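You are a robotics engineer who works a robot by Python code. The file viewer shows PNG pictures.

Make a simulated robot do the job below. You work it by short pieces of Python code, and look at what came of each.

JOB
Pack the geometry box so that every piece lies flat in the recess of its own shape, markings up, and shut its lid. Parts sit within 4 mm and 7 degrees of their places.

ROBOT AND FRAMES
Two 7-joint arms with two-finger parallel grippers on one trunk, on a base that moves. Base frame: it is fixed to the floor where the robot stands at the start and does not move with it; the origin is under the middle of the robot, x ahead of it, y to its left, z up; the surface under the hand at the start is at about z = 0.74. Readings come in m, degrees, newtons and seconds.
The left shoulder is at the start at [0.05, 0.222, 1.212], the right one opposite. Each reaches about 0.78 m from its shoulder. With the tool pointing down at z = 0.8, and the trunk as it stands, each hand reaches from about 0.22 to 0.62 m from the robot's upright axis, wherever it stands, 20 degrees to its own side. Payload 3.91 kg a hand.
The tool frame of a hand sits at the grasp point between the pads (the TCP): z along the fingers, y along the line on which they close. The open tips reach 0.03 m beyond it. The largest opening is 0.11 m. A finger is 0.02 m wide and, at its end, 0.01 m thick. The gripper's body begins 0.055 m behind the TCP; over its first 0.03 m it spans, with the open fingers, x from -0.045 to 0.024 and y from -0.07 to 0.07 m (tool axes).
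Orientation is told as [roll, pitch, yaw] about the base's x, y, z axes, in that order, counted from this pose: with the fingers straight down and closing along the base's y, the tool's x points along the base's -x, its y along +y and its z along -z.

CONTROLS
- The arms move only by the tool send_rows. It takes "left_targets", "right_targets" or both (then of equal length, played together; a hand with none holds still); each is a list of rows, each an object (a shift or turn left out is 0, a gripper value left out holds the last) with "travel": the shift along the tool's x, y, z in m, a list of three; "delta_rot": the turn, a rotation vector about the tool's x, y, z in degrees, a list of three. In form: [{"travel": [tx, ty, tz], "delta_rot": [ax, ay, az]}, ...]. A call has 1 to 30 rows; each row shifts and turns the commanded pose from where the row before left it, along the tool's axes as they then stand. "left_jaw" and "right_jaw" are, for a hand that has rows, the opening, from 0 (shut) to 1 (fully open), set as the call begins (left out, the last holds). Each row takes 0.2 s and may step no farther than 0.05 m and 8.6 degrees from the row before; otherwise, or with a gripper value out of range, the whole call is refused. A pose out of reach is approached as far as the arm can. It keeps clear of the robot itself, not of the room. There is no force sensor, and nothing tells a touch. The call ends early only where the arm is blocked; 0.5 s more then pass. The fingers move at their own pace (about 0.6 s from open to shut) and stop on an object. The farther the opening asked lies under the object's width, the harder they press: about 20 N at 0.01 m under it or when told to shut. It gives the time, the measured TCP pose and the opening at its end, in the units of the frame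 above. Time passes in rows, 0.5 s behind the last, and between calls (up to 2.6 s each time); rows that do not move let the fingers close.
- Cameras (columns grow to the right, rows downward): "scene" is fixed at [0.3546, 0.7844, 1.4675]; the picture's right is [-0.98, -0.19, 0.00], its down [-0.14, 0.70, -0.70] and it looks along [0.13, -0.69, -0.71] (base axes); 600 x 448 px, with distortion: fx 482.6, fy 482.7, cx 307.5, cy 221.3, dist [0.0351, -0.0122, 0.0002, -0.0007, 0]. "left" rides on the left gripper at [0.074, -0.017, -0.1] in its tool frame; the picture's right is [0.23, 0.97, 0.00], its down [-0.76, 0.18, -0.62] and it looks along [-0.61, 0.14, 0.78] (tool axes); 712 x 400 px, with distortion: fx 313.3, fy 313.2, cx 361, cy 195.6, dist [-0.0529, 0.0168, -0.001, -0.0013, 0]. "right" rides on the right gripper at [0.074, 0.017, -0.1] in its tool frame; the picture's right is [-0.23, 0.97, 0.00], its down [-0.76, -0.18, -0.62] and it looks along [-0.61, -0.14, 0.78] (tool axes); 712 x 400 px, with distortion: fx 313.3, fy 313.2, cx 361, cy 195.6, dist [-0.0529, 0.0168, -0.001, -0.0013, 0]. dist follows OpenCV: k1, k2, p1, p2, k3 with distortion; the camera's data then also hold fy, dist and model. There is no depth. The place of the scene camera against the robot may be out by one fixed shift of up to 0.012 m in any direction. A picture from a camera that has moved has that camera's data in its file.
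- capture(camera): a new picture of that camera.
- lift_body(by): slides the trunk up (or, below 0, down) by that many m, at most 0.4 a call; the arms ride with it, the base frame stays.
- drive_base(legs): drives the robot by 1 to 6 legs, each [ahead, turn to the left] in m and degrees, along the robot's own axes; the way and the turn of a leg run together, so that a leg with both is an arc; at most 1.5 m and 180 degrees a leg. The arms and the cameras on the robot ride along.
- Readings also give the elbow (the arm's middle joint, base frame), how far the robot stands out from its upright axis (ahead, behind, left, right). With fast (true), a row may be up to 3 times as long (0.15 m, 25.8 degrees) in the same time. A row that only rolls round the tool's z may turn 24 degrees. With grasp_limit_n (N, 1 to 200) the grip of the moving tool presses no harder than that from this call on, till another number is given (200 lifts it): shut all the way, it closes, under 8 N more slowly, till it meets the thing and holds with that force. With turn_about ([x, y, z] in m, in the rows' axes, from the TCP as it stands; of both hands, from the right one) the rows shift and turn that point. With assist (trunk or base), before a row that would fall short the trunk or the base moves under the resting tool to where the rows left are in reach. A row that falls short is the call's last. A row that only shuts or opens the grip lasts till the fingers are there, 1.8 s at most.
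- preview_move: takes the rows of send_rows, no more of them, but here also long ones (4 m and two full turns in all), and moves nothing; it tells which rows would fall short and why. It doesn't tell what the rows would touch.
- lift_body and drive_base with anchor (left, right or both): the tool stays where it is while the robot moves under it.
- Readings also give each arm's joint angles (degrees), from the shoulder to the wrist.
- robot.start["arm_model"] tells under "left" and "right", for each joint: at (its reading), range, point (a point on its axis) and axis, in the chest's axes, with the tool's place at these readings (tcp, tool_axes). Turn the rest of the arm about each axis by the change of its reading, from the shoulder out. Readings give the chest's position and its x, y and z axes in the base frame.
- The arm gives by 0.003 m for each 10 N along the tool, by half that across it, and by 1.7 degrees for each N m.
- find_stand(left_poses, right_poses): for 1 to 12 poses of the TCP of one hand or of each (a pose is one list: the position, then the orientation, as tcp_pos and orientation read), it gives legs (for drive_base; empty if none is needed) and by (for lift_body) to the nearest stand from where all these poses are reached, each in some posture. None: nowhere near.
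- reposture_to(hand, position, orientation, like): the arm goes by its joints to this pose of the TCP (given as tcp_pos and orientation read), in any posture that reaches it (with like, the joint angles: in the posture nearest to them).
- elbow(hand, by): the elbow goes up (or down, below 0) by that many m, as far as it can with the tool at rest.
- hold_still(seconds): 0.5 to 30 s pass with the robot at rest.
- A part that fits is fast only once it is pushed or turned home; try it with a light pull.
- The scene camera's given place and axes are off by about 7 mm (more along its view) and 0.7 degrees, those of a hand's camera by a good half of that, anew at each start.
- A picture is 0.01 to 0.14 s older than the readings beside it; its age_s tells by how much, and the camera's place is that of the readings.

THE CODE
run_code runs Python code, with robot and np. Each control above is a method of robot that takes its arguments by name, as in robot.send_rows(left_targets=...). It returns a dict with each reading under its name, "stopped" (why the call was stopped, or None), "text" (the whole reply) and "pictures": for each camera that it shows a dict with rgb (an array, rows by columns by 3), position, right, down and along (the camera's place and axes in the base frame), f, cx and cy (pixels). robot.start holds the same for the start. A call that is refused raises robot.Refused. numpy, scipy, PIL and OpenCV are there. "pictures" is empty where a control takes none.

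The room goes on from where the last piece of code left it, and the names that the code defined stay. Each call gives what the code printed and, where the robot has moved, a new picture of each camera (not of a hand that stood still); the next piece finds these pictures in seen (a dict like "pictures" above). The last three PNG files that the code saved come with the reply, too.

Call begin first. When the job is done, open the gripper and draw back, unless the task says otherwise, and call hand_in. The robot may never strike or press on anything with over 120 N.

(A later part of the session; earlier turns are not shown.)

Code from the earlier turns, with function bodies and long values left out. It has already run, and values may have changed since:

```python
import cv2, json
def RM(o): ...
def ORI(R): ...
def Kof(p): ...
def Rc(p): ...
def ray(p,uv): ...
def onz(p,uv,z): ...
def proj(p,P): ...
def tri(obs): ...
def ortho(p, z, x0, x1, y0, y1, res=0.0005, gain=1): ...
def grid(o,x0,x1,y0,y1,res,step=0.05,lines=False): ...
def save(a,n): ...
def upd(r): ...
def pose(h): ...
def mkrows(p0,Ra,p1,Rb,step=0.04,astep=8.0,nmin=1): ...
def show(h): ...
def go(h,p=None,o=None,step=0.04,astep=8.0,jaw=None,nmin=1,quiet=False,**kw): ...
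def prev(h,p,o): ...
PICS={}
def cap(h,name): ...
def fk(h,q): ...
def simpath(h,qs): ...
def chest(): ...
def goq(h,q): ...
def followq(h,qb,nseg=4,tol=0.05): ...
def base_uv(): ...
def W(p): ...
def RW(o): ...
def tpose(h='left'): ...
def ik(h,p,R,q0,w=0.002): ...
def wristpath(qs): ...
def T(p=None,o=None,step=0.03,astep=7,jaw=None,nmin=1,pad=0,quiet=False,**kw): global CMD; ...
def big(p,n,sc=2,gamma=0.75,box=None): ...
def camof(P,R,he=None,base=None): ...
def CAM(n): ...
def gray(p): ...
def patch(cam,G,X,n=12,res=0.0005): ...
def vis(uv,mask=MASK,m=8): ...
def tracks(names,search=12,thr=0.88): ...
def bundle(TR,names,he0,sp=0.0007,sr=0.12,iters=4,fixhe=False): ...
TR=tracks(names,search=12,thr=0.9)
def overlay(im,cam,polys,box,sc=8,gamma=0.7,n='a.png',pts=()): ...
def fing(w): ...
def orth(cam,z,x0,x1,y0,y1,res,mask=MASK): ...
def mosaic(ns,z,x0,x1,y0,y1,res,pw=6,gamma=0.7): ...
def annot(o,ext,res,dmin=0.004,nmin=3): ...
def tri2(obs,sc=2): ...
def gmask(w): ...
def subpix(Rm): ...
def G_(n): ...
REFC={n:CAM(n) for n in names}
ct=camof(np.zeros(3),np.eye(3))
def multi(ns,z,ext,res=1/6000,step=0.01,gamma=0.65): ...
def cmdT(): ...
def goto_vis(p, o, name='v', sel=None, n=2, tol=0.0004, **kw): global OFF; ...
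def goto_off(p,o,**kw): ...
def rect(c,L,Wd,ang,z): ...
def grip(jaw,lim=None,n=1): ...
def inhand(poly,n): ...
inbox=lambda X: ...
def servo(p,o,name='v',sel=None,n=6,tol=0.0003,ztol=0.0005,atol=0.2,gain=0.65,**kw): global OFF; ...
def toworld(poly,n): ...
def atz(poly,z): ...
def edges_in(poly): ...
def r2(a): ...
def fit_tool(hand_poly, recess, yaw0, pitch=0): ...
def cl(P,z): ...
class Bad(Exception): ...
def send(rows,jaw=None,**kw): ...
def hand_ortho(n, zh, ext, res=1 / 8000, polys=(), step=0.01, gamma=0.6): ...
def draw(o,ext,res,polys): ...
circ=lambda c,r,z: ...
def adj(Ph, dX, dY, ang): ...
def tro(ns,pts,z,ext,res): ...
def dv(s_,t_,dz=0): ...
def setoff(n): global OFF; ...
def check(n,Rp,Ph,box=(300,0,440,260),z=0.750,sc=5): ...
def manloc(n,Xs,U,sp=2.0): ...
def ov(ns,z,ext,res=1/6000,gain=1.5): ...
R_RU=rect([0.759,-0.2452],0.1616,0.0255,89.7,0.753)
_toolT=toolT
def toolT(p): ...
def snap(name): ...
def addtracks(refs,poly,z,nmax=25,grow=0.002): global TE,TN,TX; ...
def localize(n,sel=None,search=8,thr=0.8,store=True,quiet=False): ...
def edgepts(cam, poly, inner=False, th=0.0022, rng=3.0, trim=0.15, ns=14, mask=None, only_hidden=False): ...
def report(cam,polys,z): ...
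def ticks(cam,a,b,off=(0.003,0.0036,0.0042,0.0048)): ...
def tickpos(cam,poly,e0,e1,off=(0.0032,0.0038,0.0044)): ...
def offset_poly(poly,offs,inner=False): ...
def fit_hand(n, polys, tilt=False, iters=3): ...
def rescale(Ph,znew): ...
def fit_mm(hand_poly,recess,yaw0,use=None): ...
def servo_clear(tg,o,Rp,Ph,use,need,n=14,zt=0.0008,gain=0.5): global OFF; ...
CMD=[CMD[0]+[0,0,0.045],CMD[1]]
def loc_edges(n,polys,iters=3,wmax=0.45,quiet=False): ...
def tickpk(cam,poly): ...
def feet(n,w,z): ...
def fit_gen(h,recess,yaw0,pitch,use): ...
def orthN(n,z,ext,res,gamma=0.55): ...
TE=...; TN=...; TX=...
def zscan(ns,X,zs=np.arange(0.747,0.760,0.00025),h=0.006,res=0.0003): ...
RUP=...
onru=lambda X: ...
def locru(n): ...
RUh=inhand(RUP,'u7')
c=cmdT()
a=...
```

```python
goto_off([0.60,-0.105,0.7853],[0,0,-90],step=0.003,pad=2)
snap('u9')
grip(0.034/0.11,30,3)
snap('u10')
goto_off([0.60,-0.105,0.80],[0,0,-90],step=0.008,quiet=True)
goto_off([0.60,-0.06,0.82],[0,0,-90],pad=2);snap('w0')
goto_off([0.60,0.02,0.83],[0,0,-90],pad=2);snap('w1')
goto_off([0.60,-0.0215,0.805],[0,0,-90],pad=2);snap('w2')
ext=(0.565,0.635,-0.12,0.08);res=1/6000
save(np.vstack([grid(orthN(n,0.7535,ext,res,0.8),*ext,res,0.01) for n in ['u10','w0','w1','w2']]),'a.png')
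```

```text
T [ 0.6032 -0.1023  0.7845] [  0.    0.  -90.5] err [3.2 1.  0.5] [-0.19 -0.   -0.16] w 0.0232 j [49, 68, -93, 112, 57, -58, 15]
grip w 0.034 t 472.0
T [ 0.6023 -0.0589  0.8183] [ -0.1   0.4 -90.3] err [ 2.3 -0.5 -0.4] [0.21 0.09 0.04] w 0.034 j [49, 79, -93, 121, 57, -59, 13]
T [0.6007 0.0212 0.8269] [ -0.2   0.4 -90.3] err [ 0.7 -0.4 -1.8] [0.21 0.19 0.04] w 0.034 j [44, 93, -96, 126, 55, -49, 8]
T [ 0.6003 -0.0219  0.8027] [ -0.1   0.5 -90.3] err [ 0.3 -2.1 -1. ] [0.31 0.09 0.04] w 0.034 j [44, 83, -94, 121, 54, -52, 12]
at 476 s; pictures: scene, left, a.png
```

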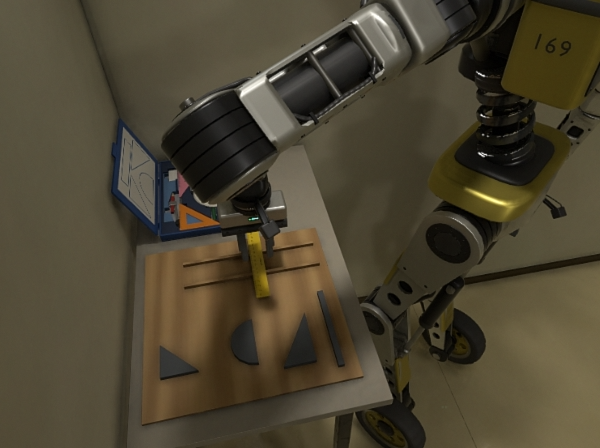

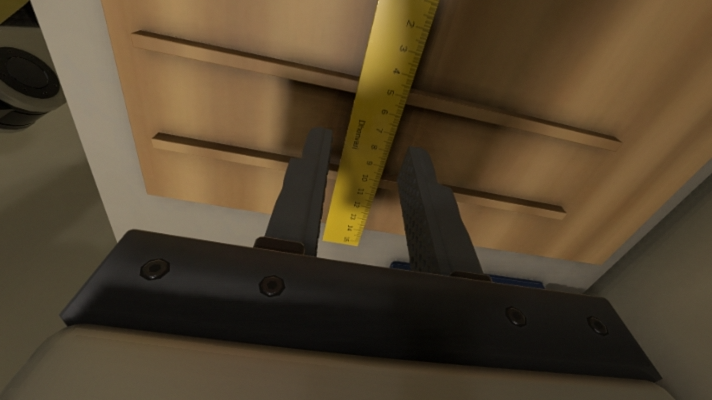

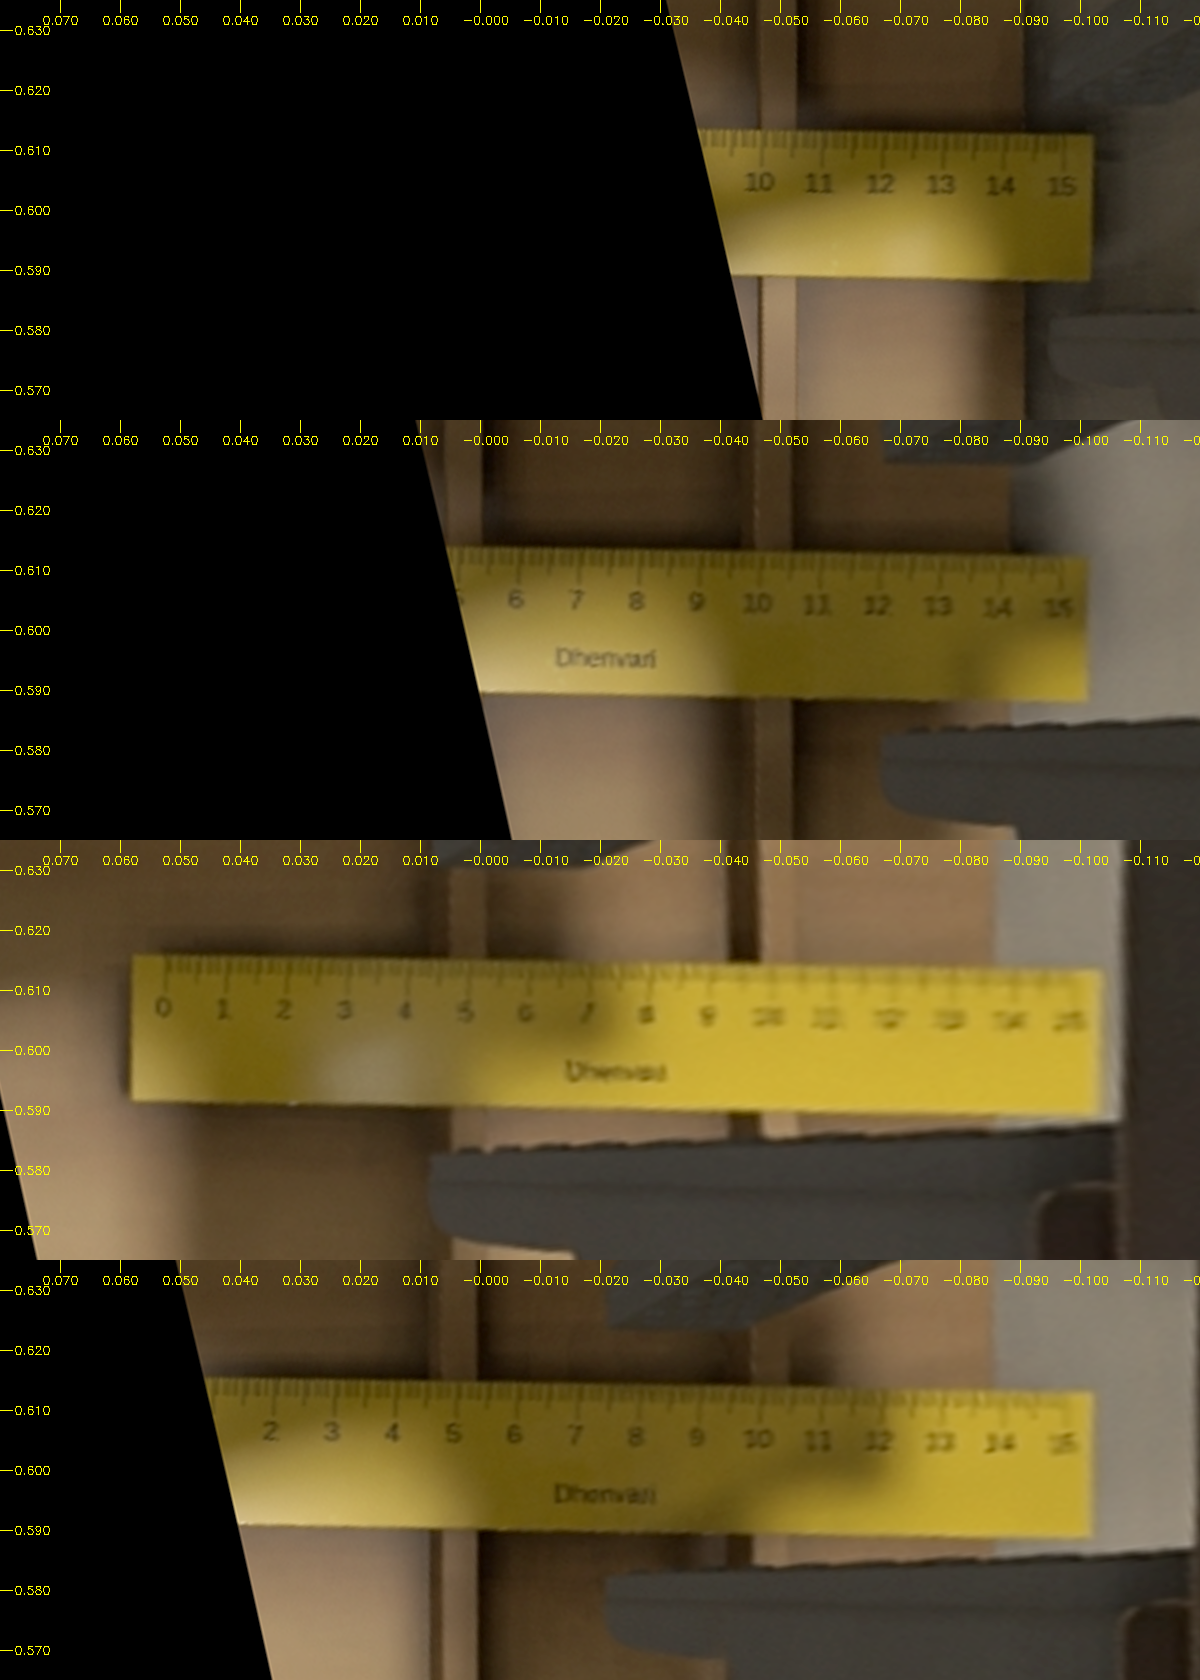

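```python
RU2=rect((0.6021,-0.0217),0.160,0.024,89.1,0.7535)
for n in ['w0','w1','w2']:loc_edges(n,[(RU2,False)],wmax=5)
nT2=len(TX)
addtracks(['w2','w0'],rect((0.6025,-0.0217),0.150,0.014,89.1,0.7535),0.7535,nmax=30)
onru2=lambda X: abs(X[2]-0.7535)<1e-6 and -0.105<X[1]<0.06 and 0.585<X[0]<0.62
setoff('w2')
L=servo([0.6021,-0.0217,0.7838],[0,0,-90.9],name='g0',sel=onru2,n=6,tol=0.0004,ztol=0.0004,atol=0.2,gain=0.5,step=0.006)
localize('g0',sel=onru2);loc_edges('g0',[(RU2,False)],wmax=5)
print(inhand(RU2,'g0'))
save(overlay(PICS['g0']['rgb'],CAM('g0'),[RU2],(270,0,480,270),sc=5,gamma=0.7,n=None),'a.png')
```

```text
edge loc w0 [ 0.6007 -0.061   0.8192] [ -0.1    0.39 -90.28] x [ 0.74 -1.03 -0.8  -0.01 -0.    0.02] edges 3 rms 0.12
edge loc w1 [0.5998 0.0199 0.8285] [ -0.2    0.39 -90.31] x [-0.22 -0.11 -1.53 -0.01  0.   -0.01] edges 3 rms 0.12
edge loc w2 [ 0.6003 -0.0236  0.8027] [ -0.1    0.47 -90.24] x [ 0.27 -2.11 -2.3  -0.03  0.    0.06] edges 3 rms 0.14
added 56
   miss mm [-0.38  1.83  1.6 ] deg [-0.12 -0.3   0.12] w 0.034
   miss mm [0.98 0.86 0.67] deg [-0.09  0.2   0.1 ] w 0.034
   miss mm [-0.09  0.81  0.59] deg [-0.09  0.3   0.11] w 0.034
   miss mm [-0.68  0.96  0.72] deg [-0.1  -0.3   0.18] w 0.034
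   miss mm [ 0.43  0.87 -0.33] deg [-0.1  -0.3   0.13] w 0.034
   miss mm [ 0.08 -0.72  0.59] deg [ 0.    0.3  -0.38] w 0.034
loc g0 n 38 med 0.11 tcp [ 0.6022 -0.0224  0.7844] vs cmd mm [-0.1 -1.2  0.8] rot [-0.   -0.    0.02] ori [ -0.3  -0.  -91.3]
edge loc g0 [ 0.6023 -0.0213  0.784 ] [ -0.3    0.01 -91.25] x [-0.05  0.    0.41  0.01 -0.    0.05] edges 2 rms 0.15
[[ 0.0795 -0.0125  0.0306]
 [ 0.0796  0.0115  0.0305]
 [-0.0804  0.0125  0.0305]
 [-0.0805 -0.0115  0.0306]
 [ 0.0795 -0.0125  0.0306]]
at 481 s; pictures: scene, left, a.png
```

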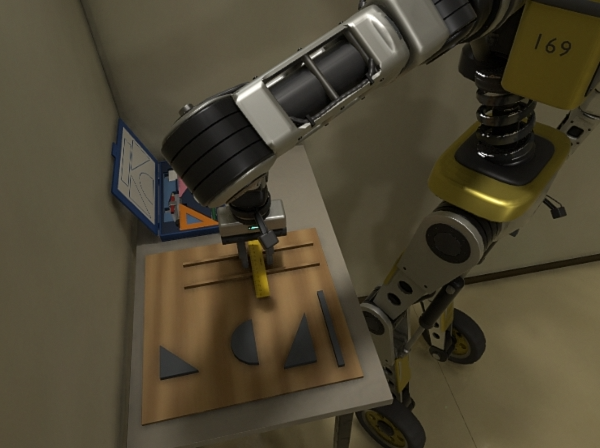

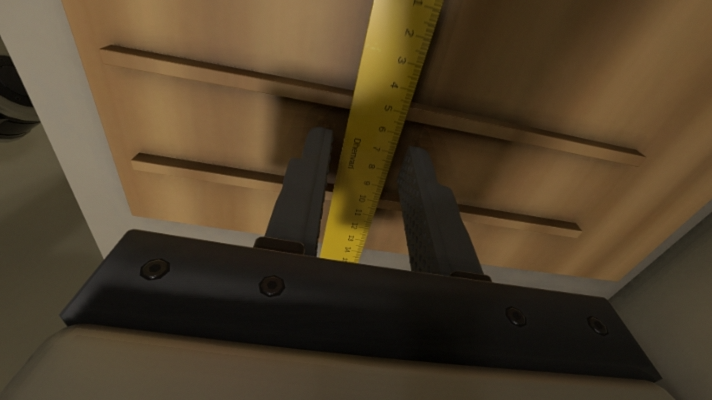

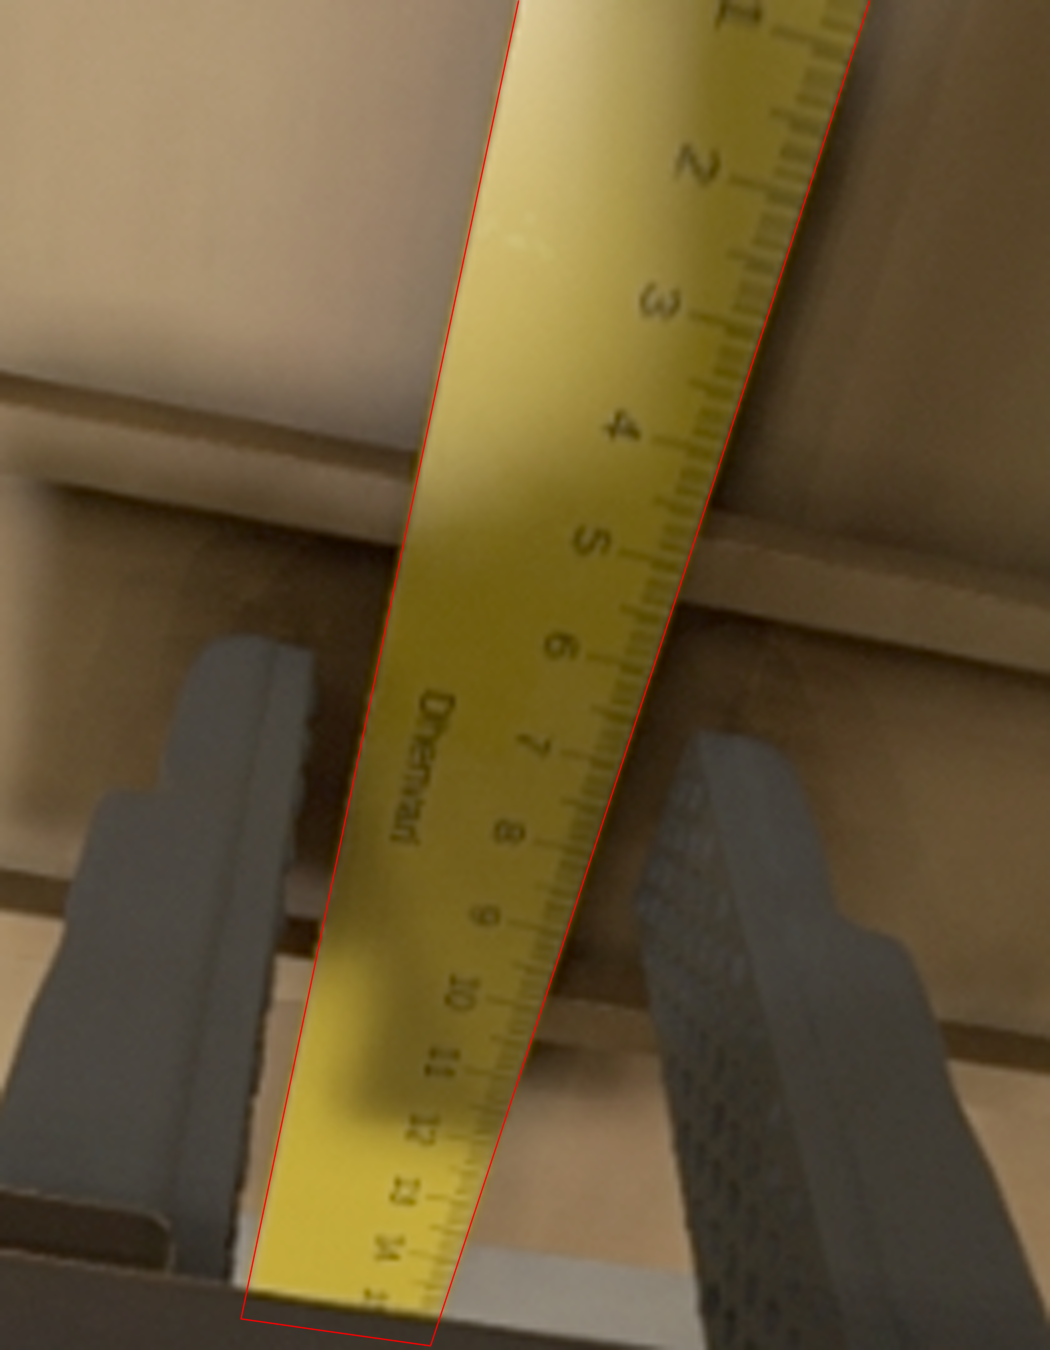

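```python
grip(0.0,12,6)
snap('g1');localize('g1',sel=onru2);RUh1=inhand(RU2,'g1');print(RUh1)
c=cmdT();T(c[0]+np.array([0,0,0.02]),c[1],step=0.005,pad=2)
snap('g2')
# in-hand pose: treat the picture as if taken at the pose of g1
p=PICS['g2'];q=dict(PICS['g1']);q['rgb']=p['rgb'];PICS['g2x']=q;localize('g2x',sel=onru2);RUh=inhand(RU2,'g2x');print(RUh)
for k,a,nrm,wall,U in edgepts(dict(ct,rgb=p['rgb']),np.array([[0.055,RUh[0,1],0.0305],[-0.06,RUh[3,1],0.0305],[-0.06,RUh[2,1],0.0305],[0.055,RUh[1,1],0.0305],[0.055,RUh[0,1],0.0305]]),ns=30,trim=0.01):
    if k in(0,2):
        X=onz(ct,U,RUh[:,2].mean());m=np.abs(X[:,0]+0.005)>0.02;f=np.polyfit(X[m,0],X[m,1],1);print(k,len(U),'y0 %.2f slope deg %.2f'%(f[1]*1e3,np.degrees(f[0])),'rms %.2f'%(np.std(X[m,1]-np.polyval(f,X[m,0]))*1e3))
save(overlay(p['rgb'],dict(ct,rgb=p['rgb']),[RUh],(270,0,480,270),sc=5,gamma=0.7,n=None),'a.png')
```

```text
grip w 0.0232 t 482.3
loc g1 n 21 med 0.13 tcp [ 0.6021 -0.0224  0.7844] vs cmd mm [-0.1  0.  -0. ] rot [-0.01  0.    0.07] ori [ -0.3  -0.  -91.2]
[[ 0.0806 -0.0123  0.0309]
 [ 0.0808  0.0117  0.0308]
 [-0.0792  0.0126  0.0308]
 [-0.0794 -0.0114  0.0309]
 [ 0.0806 -0.0123  0.0309]]
T [ 0.603  -0.0204  0.8019] [ -0.3   0.  -91.3] err [ 1.3  0.2 -1.2] [0.03 0.2  0.01] w 0.0232 j [44, 83, -94, 120, 54, -51, 10]
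loc g2x n 18 med 0.15 tcp [ 0.6021 -0.0224  0.7843] vs cmd mm [-0.1  0.  -0.1] rot [-0.01  0.    0.06] ori [ -0.3  -0.  -91.2]
[[ 0.0806 -0.0123  0.0309]
 [ 0.0807  0.0117  0.0307]
 [-0.0792  0.0126  0.0308]
 [-0.0794 -0.0114  0.0309]
 [ 0.0806 -0.0123  0.0309]]
0 16 y0 -12.15 slope deg 0.13 rms 0.04
2 30 y0 12.15 slope deg -0.20 rms 0.06
at 484 s; pictures: scene, left, a.png
```

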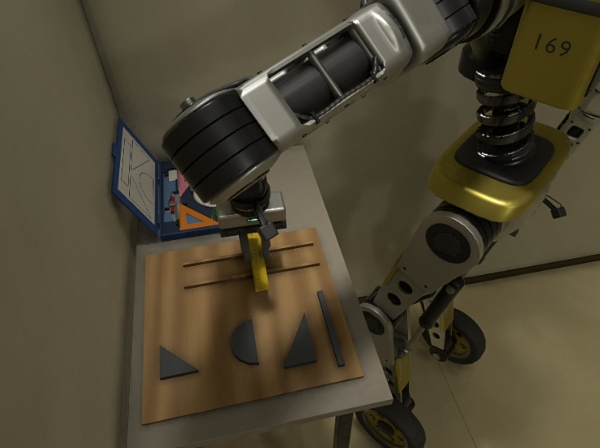

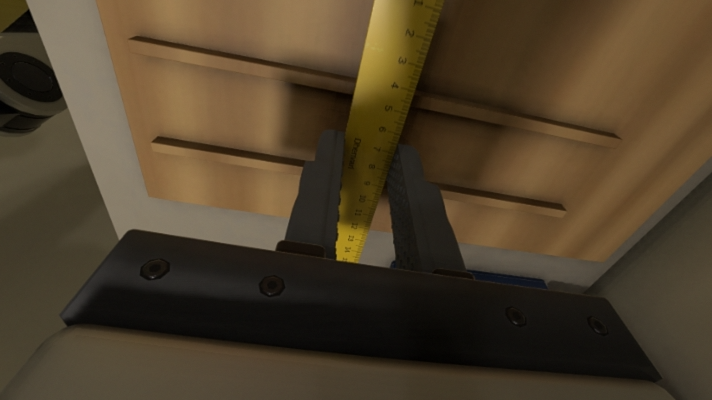

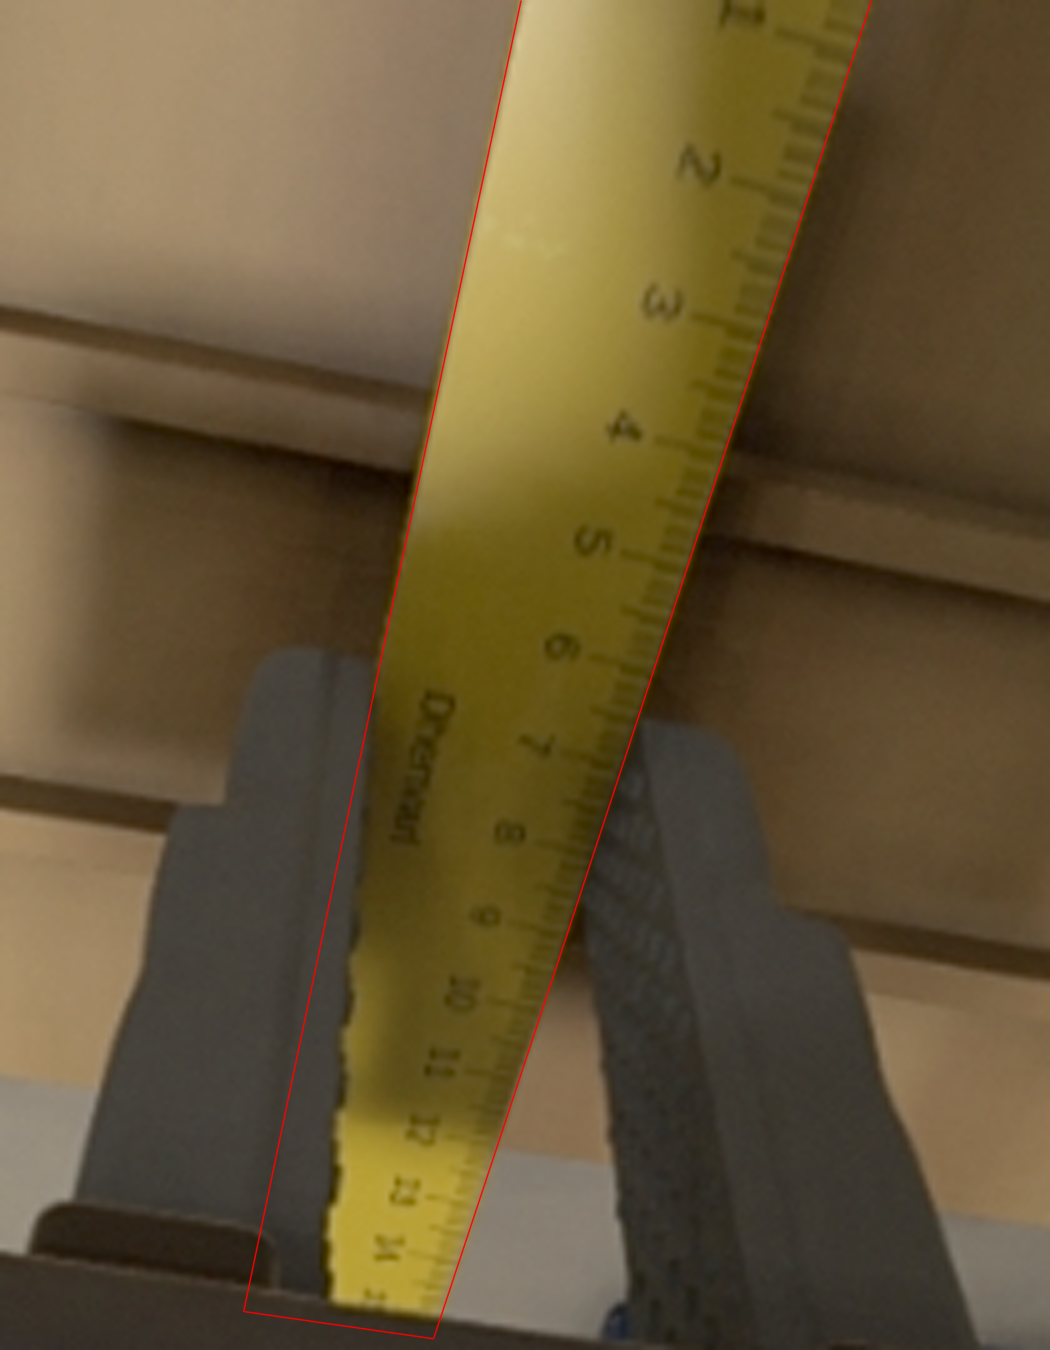

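```python
RUh=rect((0.0007,0.0001),0.160,0.024,-0.22,0.0308)
T([0.64,-0.04,0.90],[0,0,-90],step=0.025,pad=1)
r=robot.lift_body(by=-0.06);print(r['stopped'],r['left_tcp_pos'],r['chest position'])
CMD[0]=CMD[0]+np.array([0,0,-0.06])
OFF=[np.array([-0.001,0.001,0.001]),np.eye(3)]
goto_off([0.68,-0.10,0.84],[0,0,-90],step=0.025)
print(prev('left',W([0.759,-0.246,0.79]),RW([0,0,-90])))
goto_off([0.725,-0.245,0.825],[0,0,-90],step=0.025,pad=2)
snap('h');L=localize('h',sel=inbox);setoff('h')
print(R_RU)
ext=(0.725,0.795,-0.35,-0.14);res=1/7000
a=mosaic(['f0','f1','f2','f3'],0.753,*ext,res,gamma=0.5)
def drawp(a,P,ext,res,col=(255,0,0)):
    q=np.c_[(ext[3]-P[:,1])/res,(ext[1]-P[:,0])/res];cv2.polylines(a,[np.round(q*16).astype(np.int32)],False,col,1,cv2.LINE_AA,4);return a
save(np.vstack([grid(a.copy(),*ext,res,0.01),drawp(a.copy(),R_RU,ext,res),drawp(orthN('h',0.753,ext,res,0.5),R_RU,ext,res)]),'a.png')
```

```text
T [ 0.6426 -0.0389  0.8999] [ -0.1  -0.1 -89.9] err [ 2.6  1.1 -0.1] [-0.1  0.1  0.1] w 0.0232 j [53, 92, -82, 125, 73, -65, 0]
None [0.6057, 0.2173, 0.8411] [0.1807, 0.0228, 1.1556]
T [ 0.6837 -0.0999  0.8389] [ -0.1  -0.1 -89.9] err [ 2.7  1.1 -0.1] [-0.1  0.1  0.1] w 0.0232 j [60, 79, -82, 112, 76, -72, -3]
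every row is in reach
T [ 0.7279 -0.2442  0.8232] [ -0.1  -0.1 -89.9] err [ 1.9  1.8 -0.8] [-0.1  0.1  0.1] w 0.0232 j [68, 51, -84, 80, 78, -77, -7]
loc h n 33 med 0.39 tcp [ 0.7262 -0.2442  0.8244] vs cmd mm [ 1.2  0.8 -0.6] rot [ 0.01 -0.02  0.01] ori [ -0.1  -0.1 -89.9]
[[ 0.7467 -0.1643  0.753 ]
 [ 0.7722 -0.1645  0.753 ]
 [ 0.7713 -0.3261  0.753 ]
 [ 0.7458 -0.3259  0.753 ]
 [ 0.7467 -0.1643  0.753 ]]
at 489 s; pictures: scene, right, left, a.png
```

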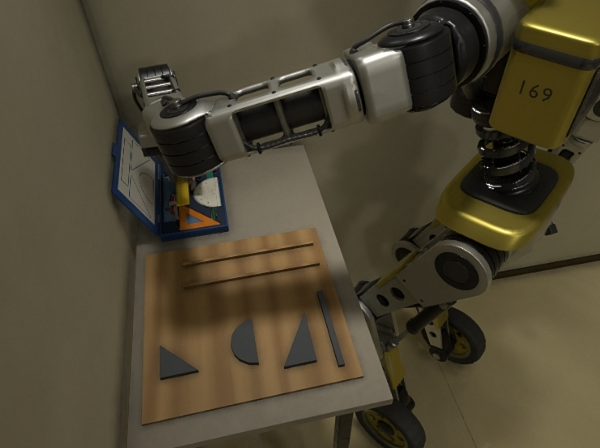

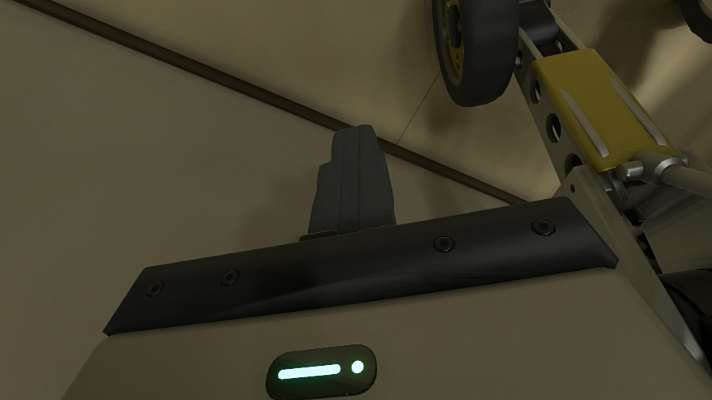

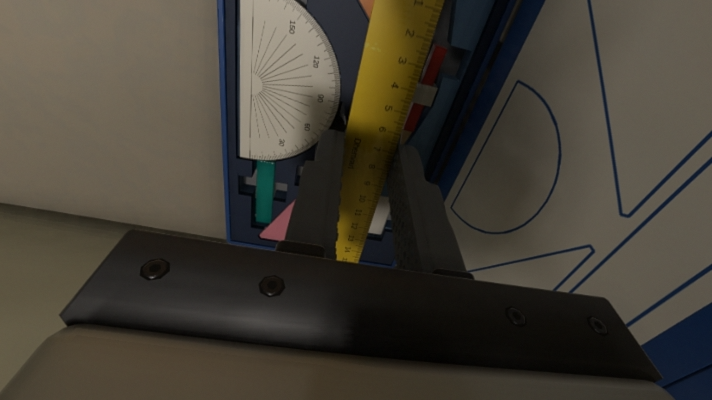

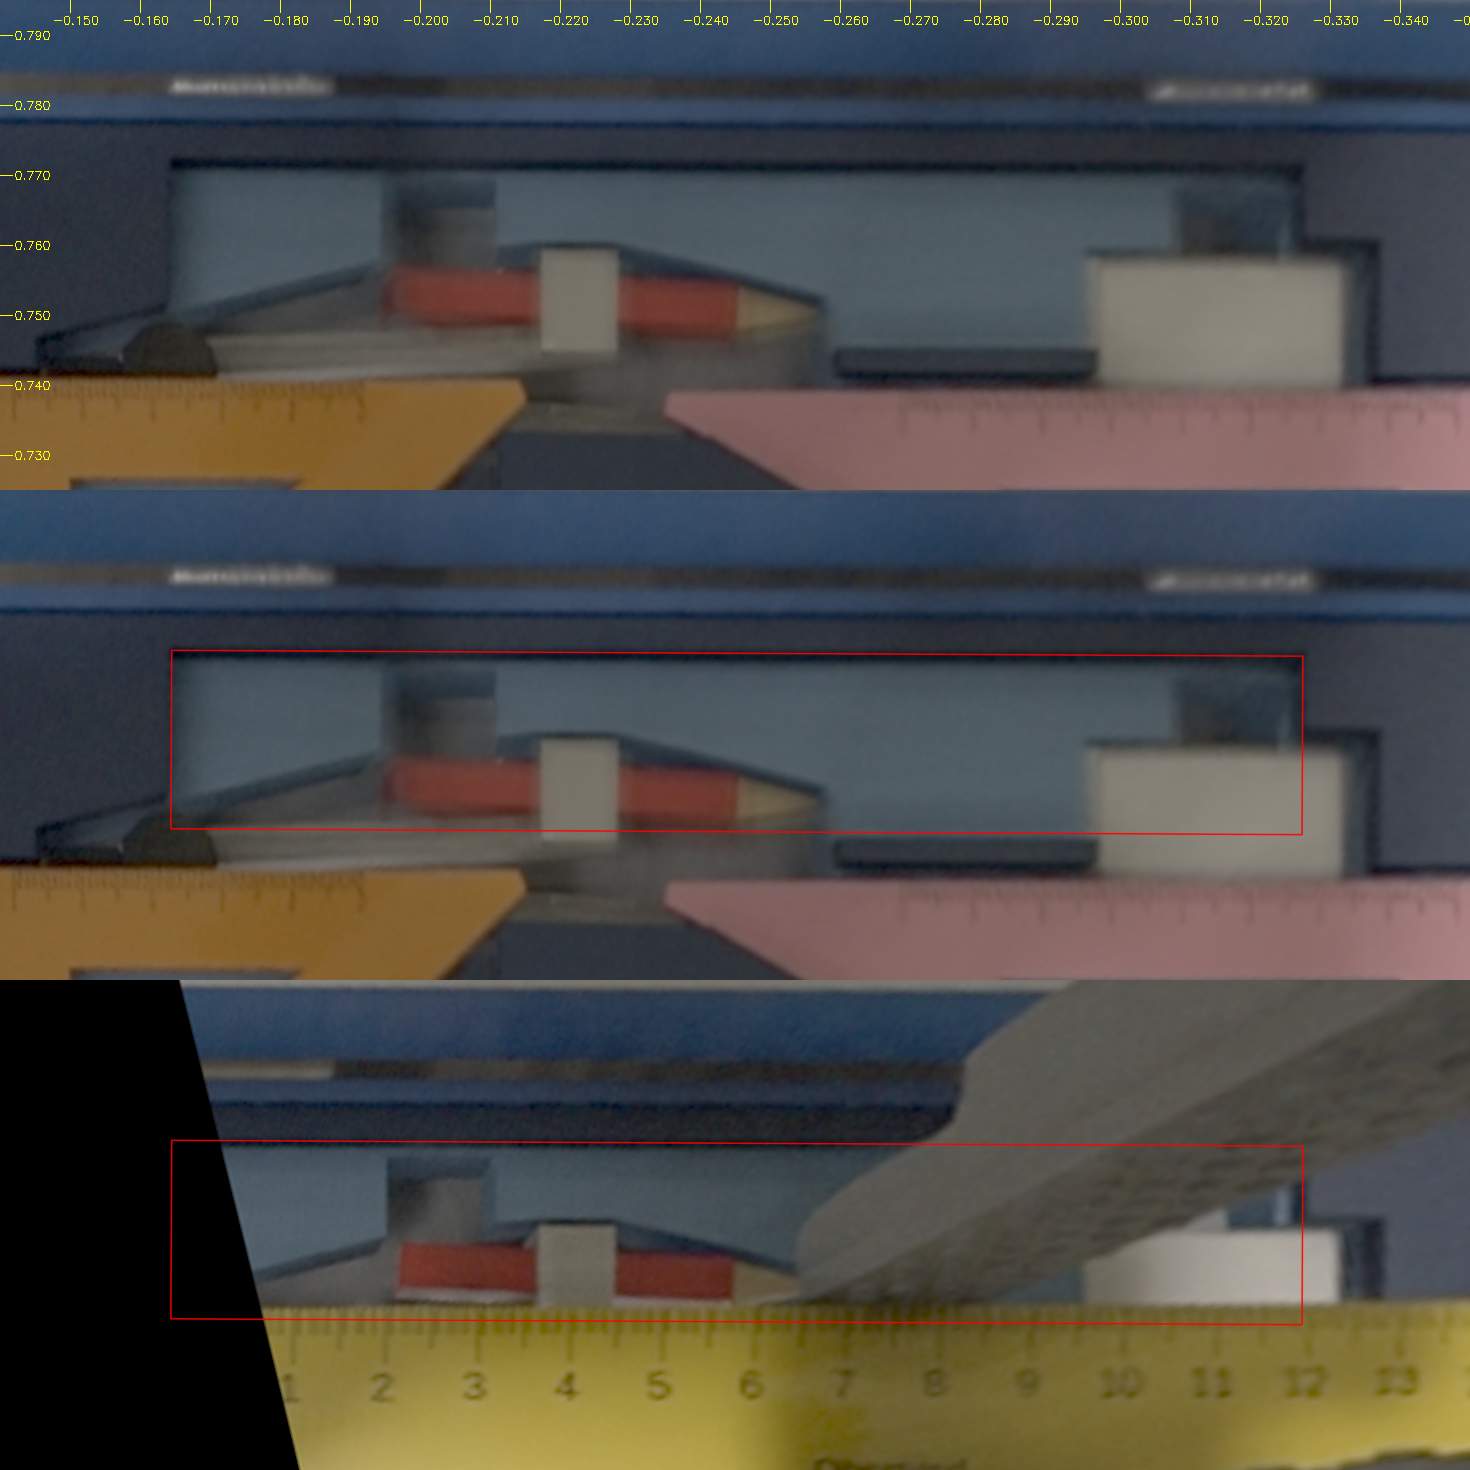

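```python
cap('scene','sL0')
def lidshift(n='sL'):
    cap('scene',n);g=lambda k:cv2.cvtColor(PICS[k]['rgb'],cv2.COLOR_RGB2GRAY).astype(np.float32)
    A=g('sL0');B=g(n);out=[]
    for (x0,y0,x1,y1) in [(108,150,130,205),(155,222,232,243)]:
        sp=subpix(cv2.matchTemplate(B[y0-4:y1+4,x0-4:x1+4],A[y0:y1,x0:x1],cv2.TM_CCOEFF_NORMED));out.append(np.round([sp[0]-4,sp[1]-4,sp[2]],2))
    print('  lid',out[0],'box',out[1])
yw=-90.3-0.22*(1)
# choose the yaw so that the ruler is parallel to the recess
def worldpoly(Ph,p,o): return np.array(p)+Ph@RM(o).T
for y_ in(-90.5,-90.3,-90.1):
    P=worldpoly(RUh,[0,0,0],[0,0,y_]);d=P[0]-P[3];print(y_,np.degrees(np.arctan2(d[1],d[0])))
```

```text
-90.5 89.72
-90.3 89.92
-90.1 90.12
at 489 s; pictures: none, as the robot has not moved
```

```python
o=[0,0,-90.5]
cen=worldpoly(RUh,[0,0,0],o)[:4].mean(0);tg=np.array([0.7589,-0.2452,0])-cen;print(tg)
for u_,z_ in [(0.745,0.815),(tg[0],0.812),(tg[0],0.802),(tg[0],0.796)]:
    goto_off([u_,tg[1],z_],o,step=0.006,pad=2);snap('h');L=localize('h',sel=inbox);setoff('h');lidshift()
check('h',R_RU,RUh,box=(280,0,500,270),sc=4)
```

```text
[ 0.7588 -0.2459  0.0308]
T [ 0.7487 -0.245   0.8147] [ -0.2  -0.1 -90.4] err [3.9 2.6 0.1] [-0.19  0.28  0.21] w 0.0232 j [68, 49, -83, 74, 79, -76, -12]
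loc h n 46 med 2.25 tcp [ 0.7453 -0.246   0.8133] vs cmd mm [ 0.3 -0.1 -1.7] rot [ 0.08 -0.09  0.45] ori [ -0.1  -0.  -90. ]
  lid [ 0.1  -0.06  0.96] box [ 0.03 -0.16  0.99]
T [ 0.7607 -0.245   0.8137] [ -0.1   0.  -90.9] err [2.4 2.6 0.3] [-0.1   0.29  0.26] w 0.0232 j [68, 48, -83, 70, 79, -76, -16]
loc h n 40 med 1.36 tcp [ 0.76   -0.245   0.8142] vs cmd mm [1.2 0.9 2.2] rot [ 0.01 -0.02 -0.  ] ori [ -0.1   0.  -90.9]
  lid [ 0.3  -0.11  0.75] box [ 0.04 -0.24  0.97]
T [ 0.7599 -0.2461  0.8024] [  0.3   0.  -90.9] err [2.8 2.4 1.2] [-0.1  -0.03 -0.14] w 0.0232 j [67, 47, -83, 69, 78, -74, -16]
loc h n 42 med 2.58 tcp [ 0.758  -0.2472  0.8001] vs cmd mm [-0.8 -1.3 -1.9] rot [ 0.18 -0.16  0.29] ori [  0.5   0.2 -90.6]
  lid [ 0.26 -0.08  0.81] box [ 0.05 -0.21  0.98]
T [ 0.7612 -0.2453  0.7971] [ -0.2  -0.  -90.3] err [3.2 1.9 0. ] [0.08 0.   0.35] w 0.0232 j [66, 47, -83, 68, 79, -74, -16]
loc h n 40 med 2.21 tcp [ 0.7572 -0.2479  0.7926] vs cmd mm [-1.6 -2.  -3.4] rot [0.03 0.06 0.48] ori [ -0.3   0.  -89.8]
  lid [ 0.22 -0.06  0.79] box [ 0.05 -0.22  0.98]
clear [ 2.62  1.64 -1.3  -2.09]
at 494 s; pictures: scene, left, a.png
```

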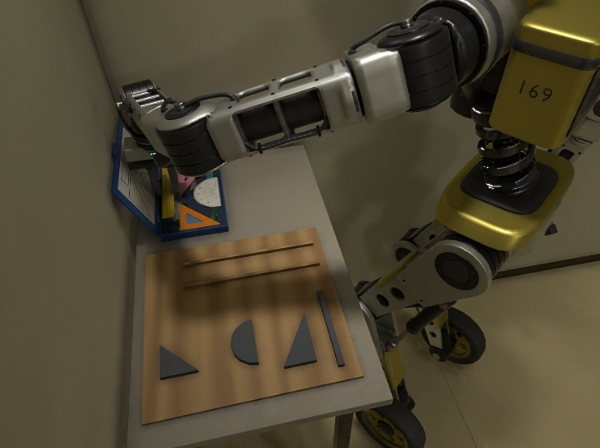

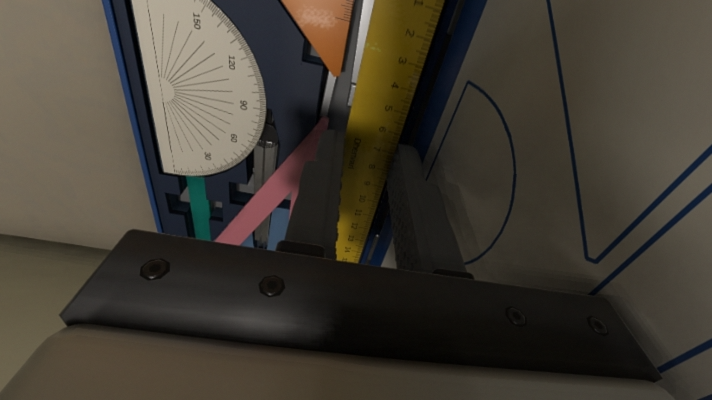

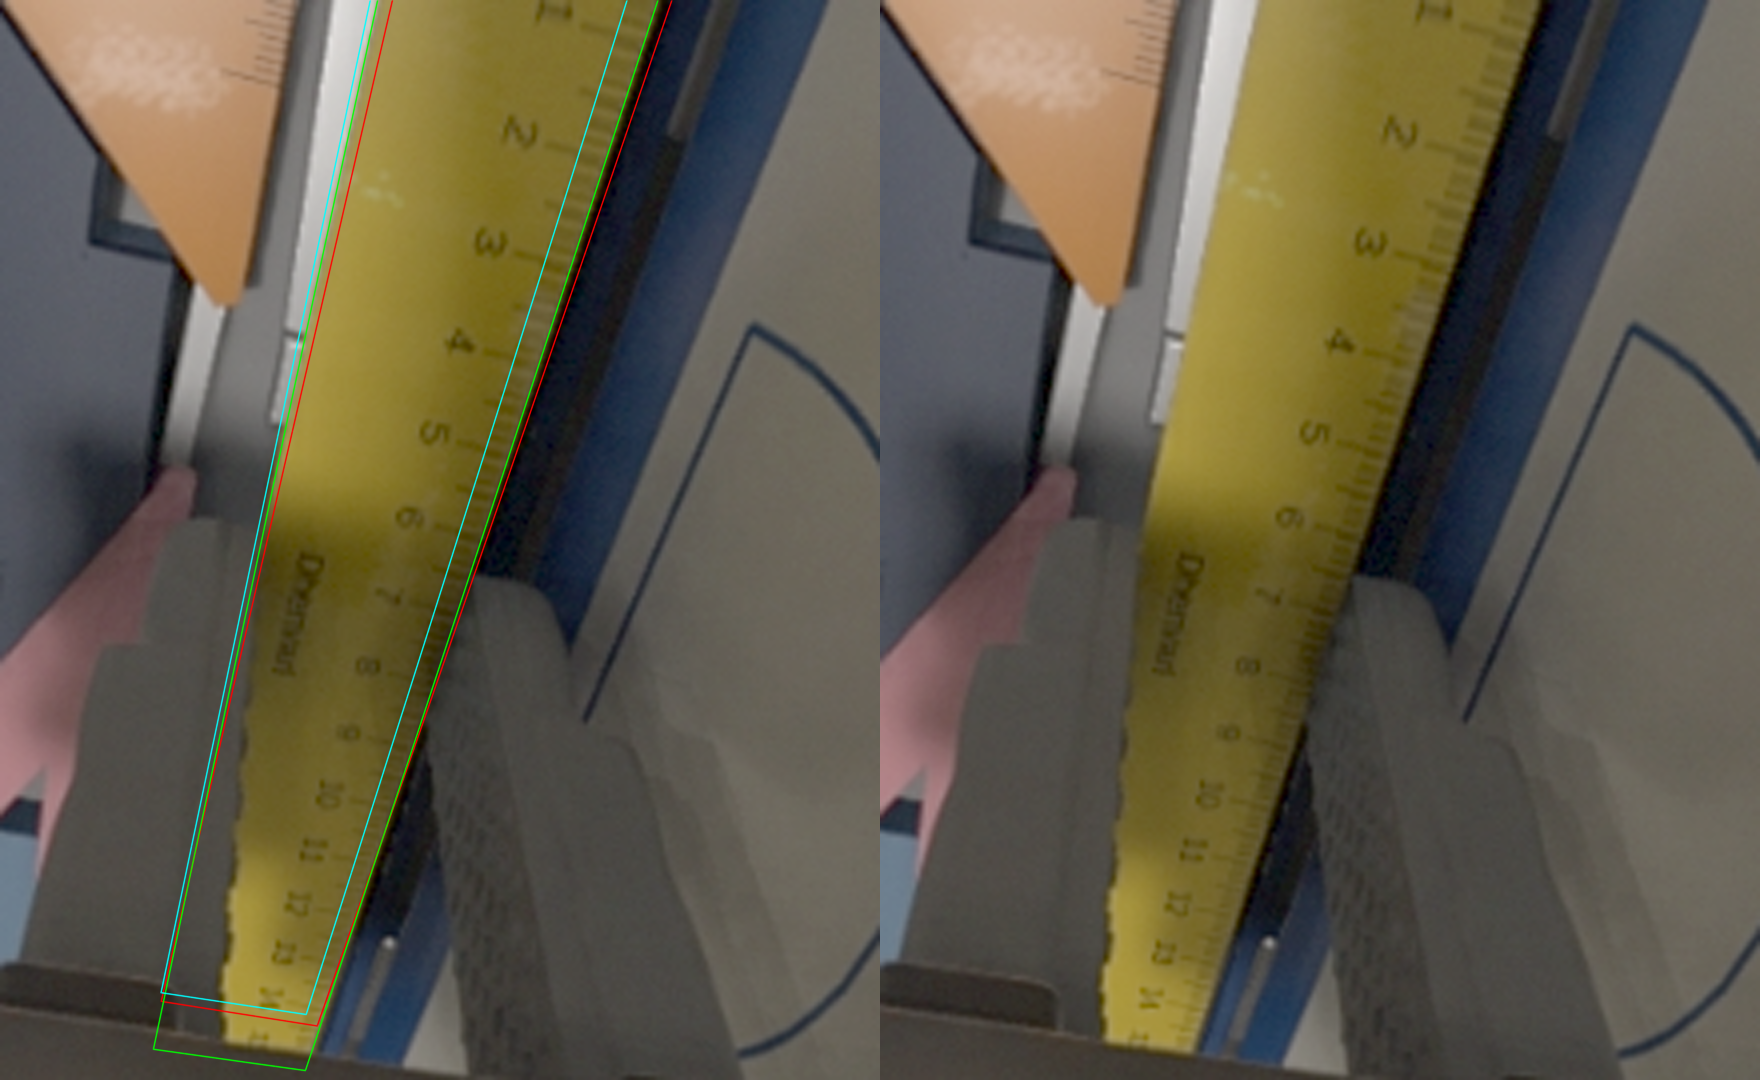

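```python
for n in ['f0','f1']:REFC[n]=CAM(n)
th=np.linspace(0,np.pi,12);PRp=np.array([[0.657,-0.191,0]]+[[0.662+0.045*np.sin(t),-0.237+0.046*np.cos(t),0] for t in th]+[[0.657,-0.283,0],[0.657,-0.191,0]]);PRp[:,2]=0.75211
addtracks(['f0','f1'],PRp,0.75211,nmax=45)
for n,Xs in [('f0',[(0.7385,-0.2145,0.7517),(0.7385,-0.192,0.7517),(0.7385,-0.182,0.7517),(0.7265,-0.1825,0.7517),(0.738,-0.236,0.7515),(0.7245,-0.2115,0.753)]),
             ('f1',[(0.7385,-0.2145,0.7517),(0.738,-0.236,0.7515),(0.725,-0.285,0.7517),(0.6912,-0.2832,0.753),(0.6912,-0.299,0.753),(0.6549,-0.2988,0.753),(0.6549,-0.3145,0.753),(0.6865,-0.299,0.753),(0.6865,-0.3148,0.753),(0.6538,-0.2857,0.753)])]:
    for X in Xs:
        X=np.array(X)+[0,0,0.00001];uv=proj(REFC[n],X)[0];TR.append((X,[(n,uv)]));TX=np.vstack([TX,X]);TE=np.r_[TE,0.1];TN=np.r_[TN,3]
fresh=lambda X: X[1]<-0.11 and abs(round(X[2]*1e5)%10-1)<0.1 and abs(X[2]*1e5-round(X[2]*1e5))<1e-4
print(sum(fresh(X) for X in TX))
PICS['h']['off']=np.array([0.001,0.001,0.0005]);L=localize('h',sel=fresh,thr=0.75)
PICS['h']['off']=L[0]-_toolT(PICS['h'])[0];L=localize('h',sel=fresh,thr=0.75);setoff('h');print(OFF[0])
ext=(0.645,0.795,-0.33,-0.16);res=1/5500
save(np.hstack([grid(orthN(n,0.7525,ext,res,0.6),*ext,res,0.01) for n in ['f0','h']]),'b.png')
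check('h',R_RU,RUh,box=(280,0,500,270),sc=4)
```

```text
added 34
50
loc h n 29 med 0.27 tcp [ 0.7598 -0.2439  0.7973] vs cmd mm [ 0.9  2.3 -0.2] rot [-0.01  0.   -0.04] ori [ -0.2  -0.  -90.3]
loc h n 28 med 0.24 tcp [ 0.7599 -0.2439  0.7974] vs cmd mm [0. 0. 0.] rot [-0.02  0.01 -0.03] ori [ -0.2  -0.  -90.3]
[0.0019 0.0033 0.0003]
clear [-1.25 -0.38  2.77  1.34]
at 494 s; pictures: b.png, a.png
```

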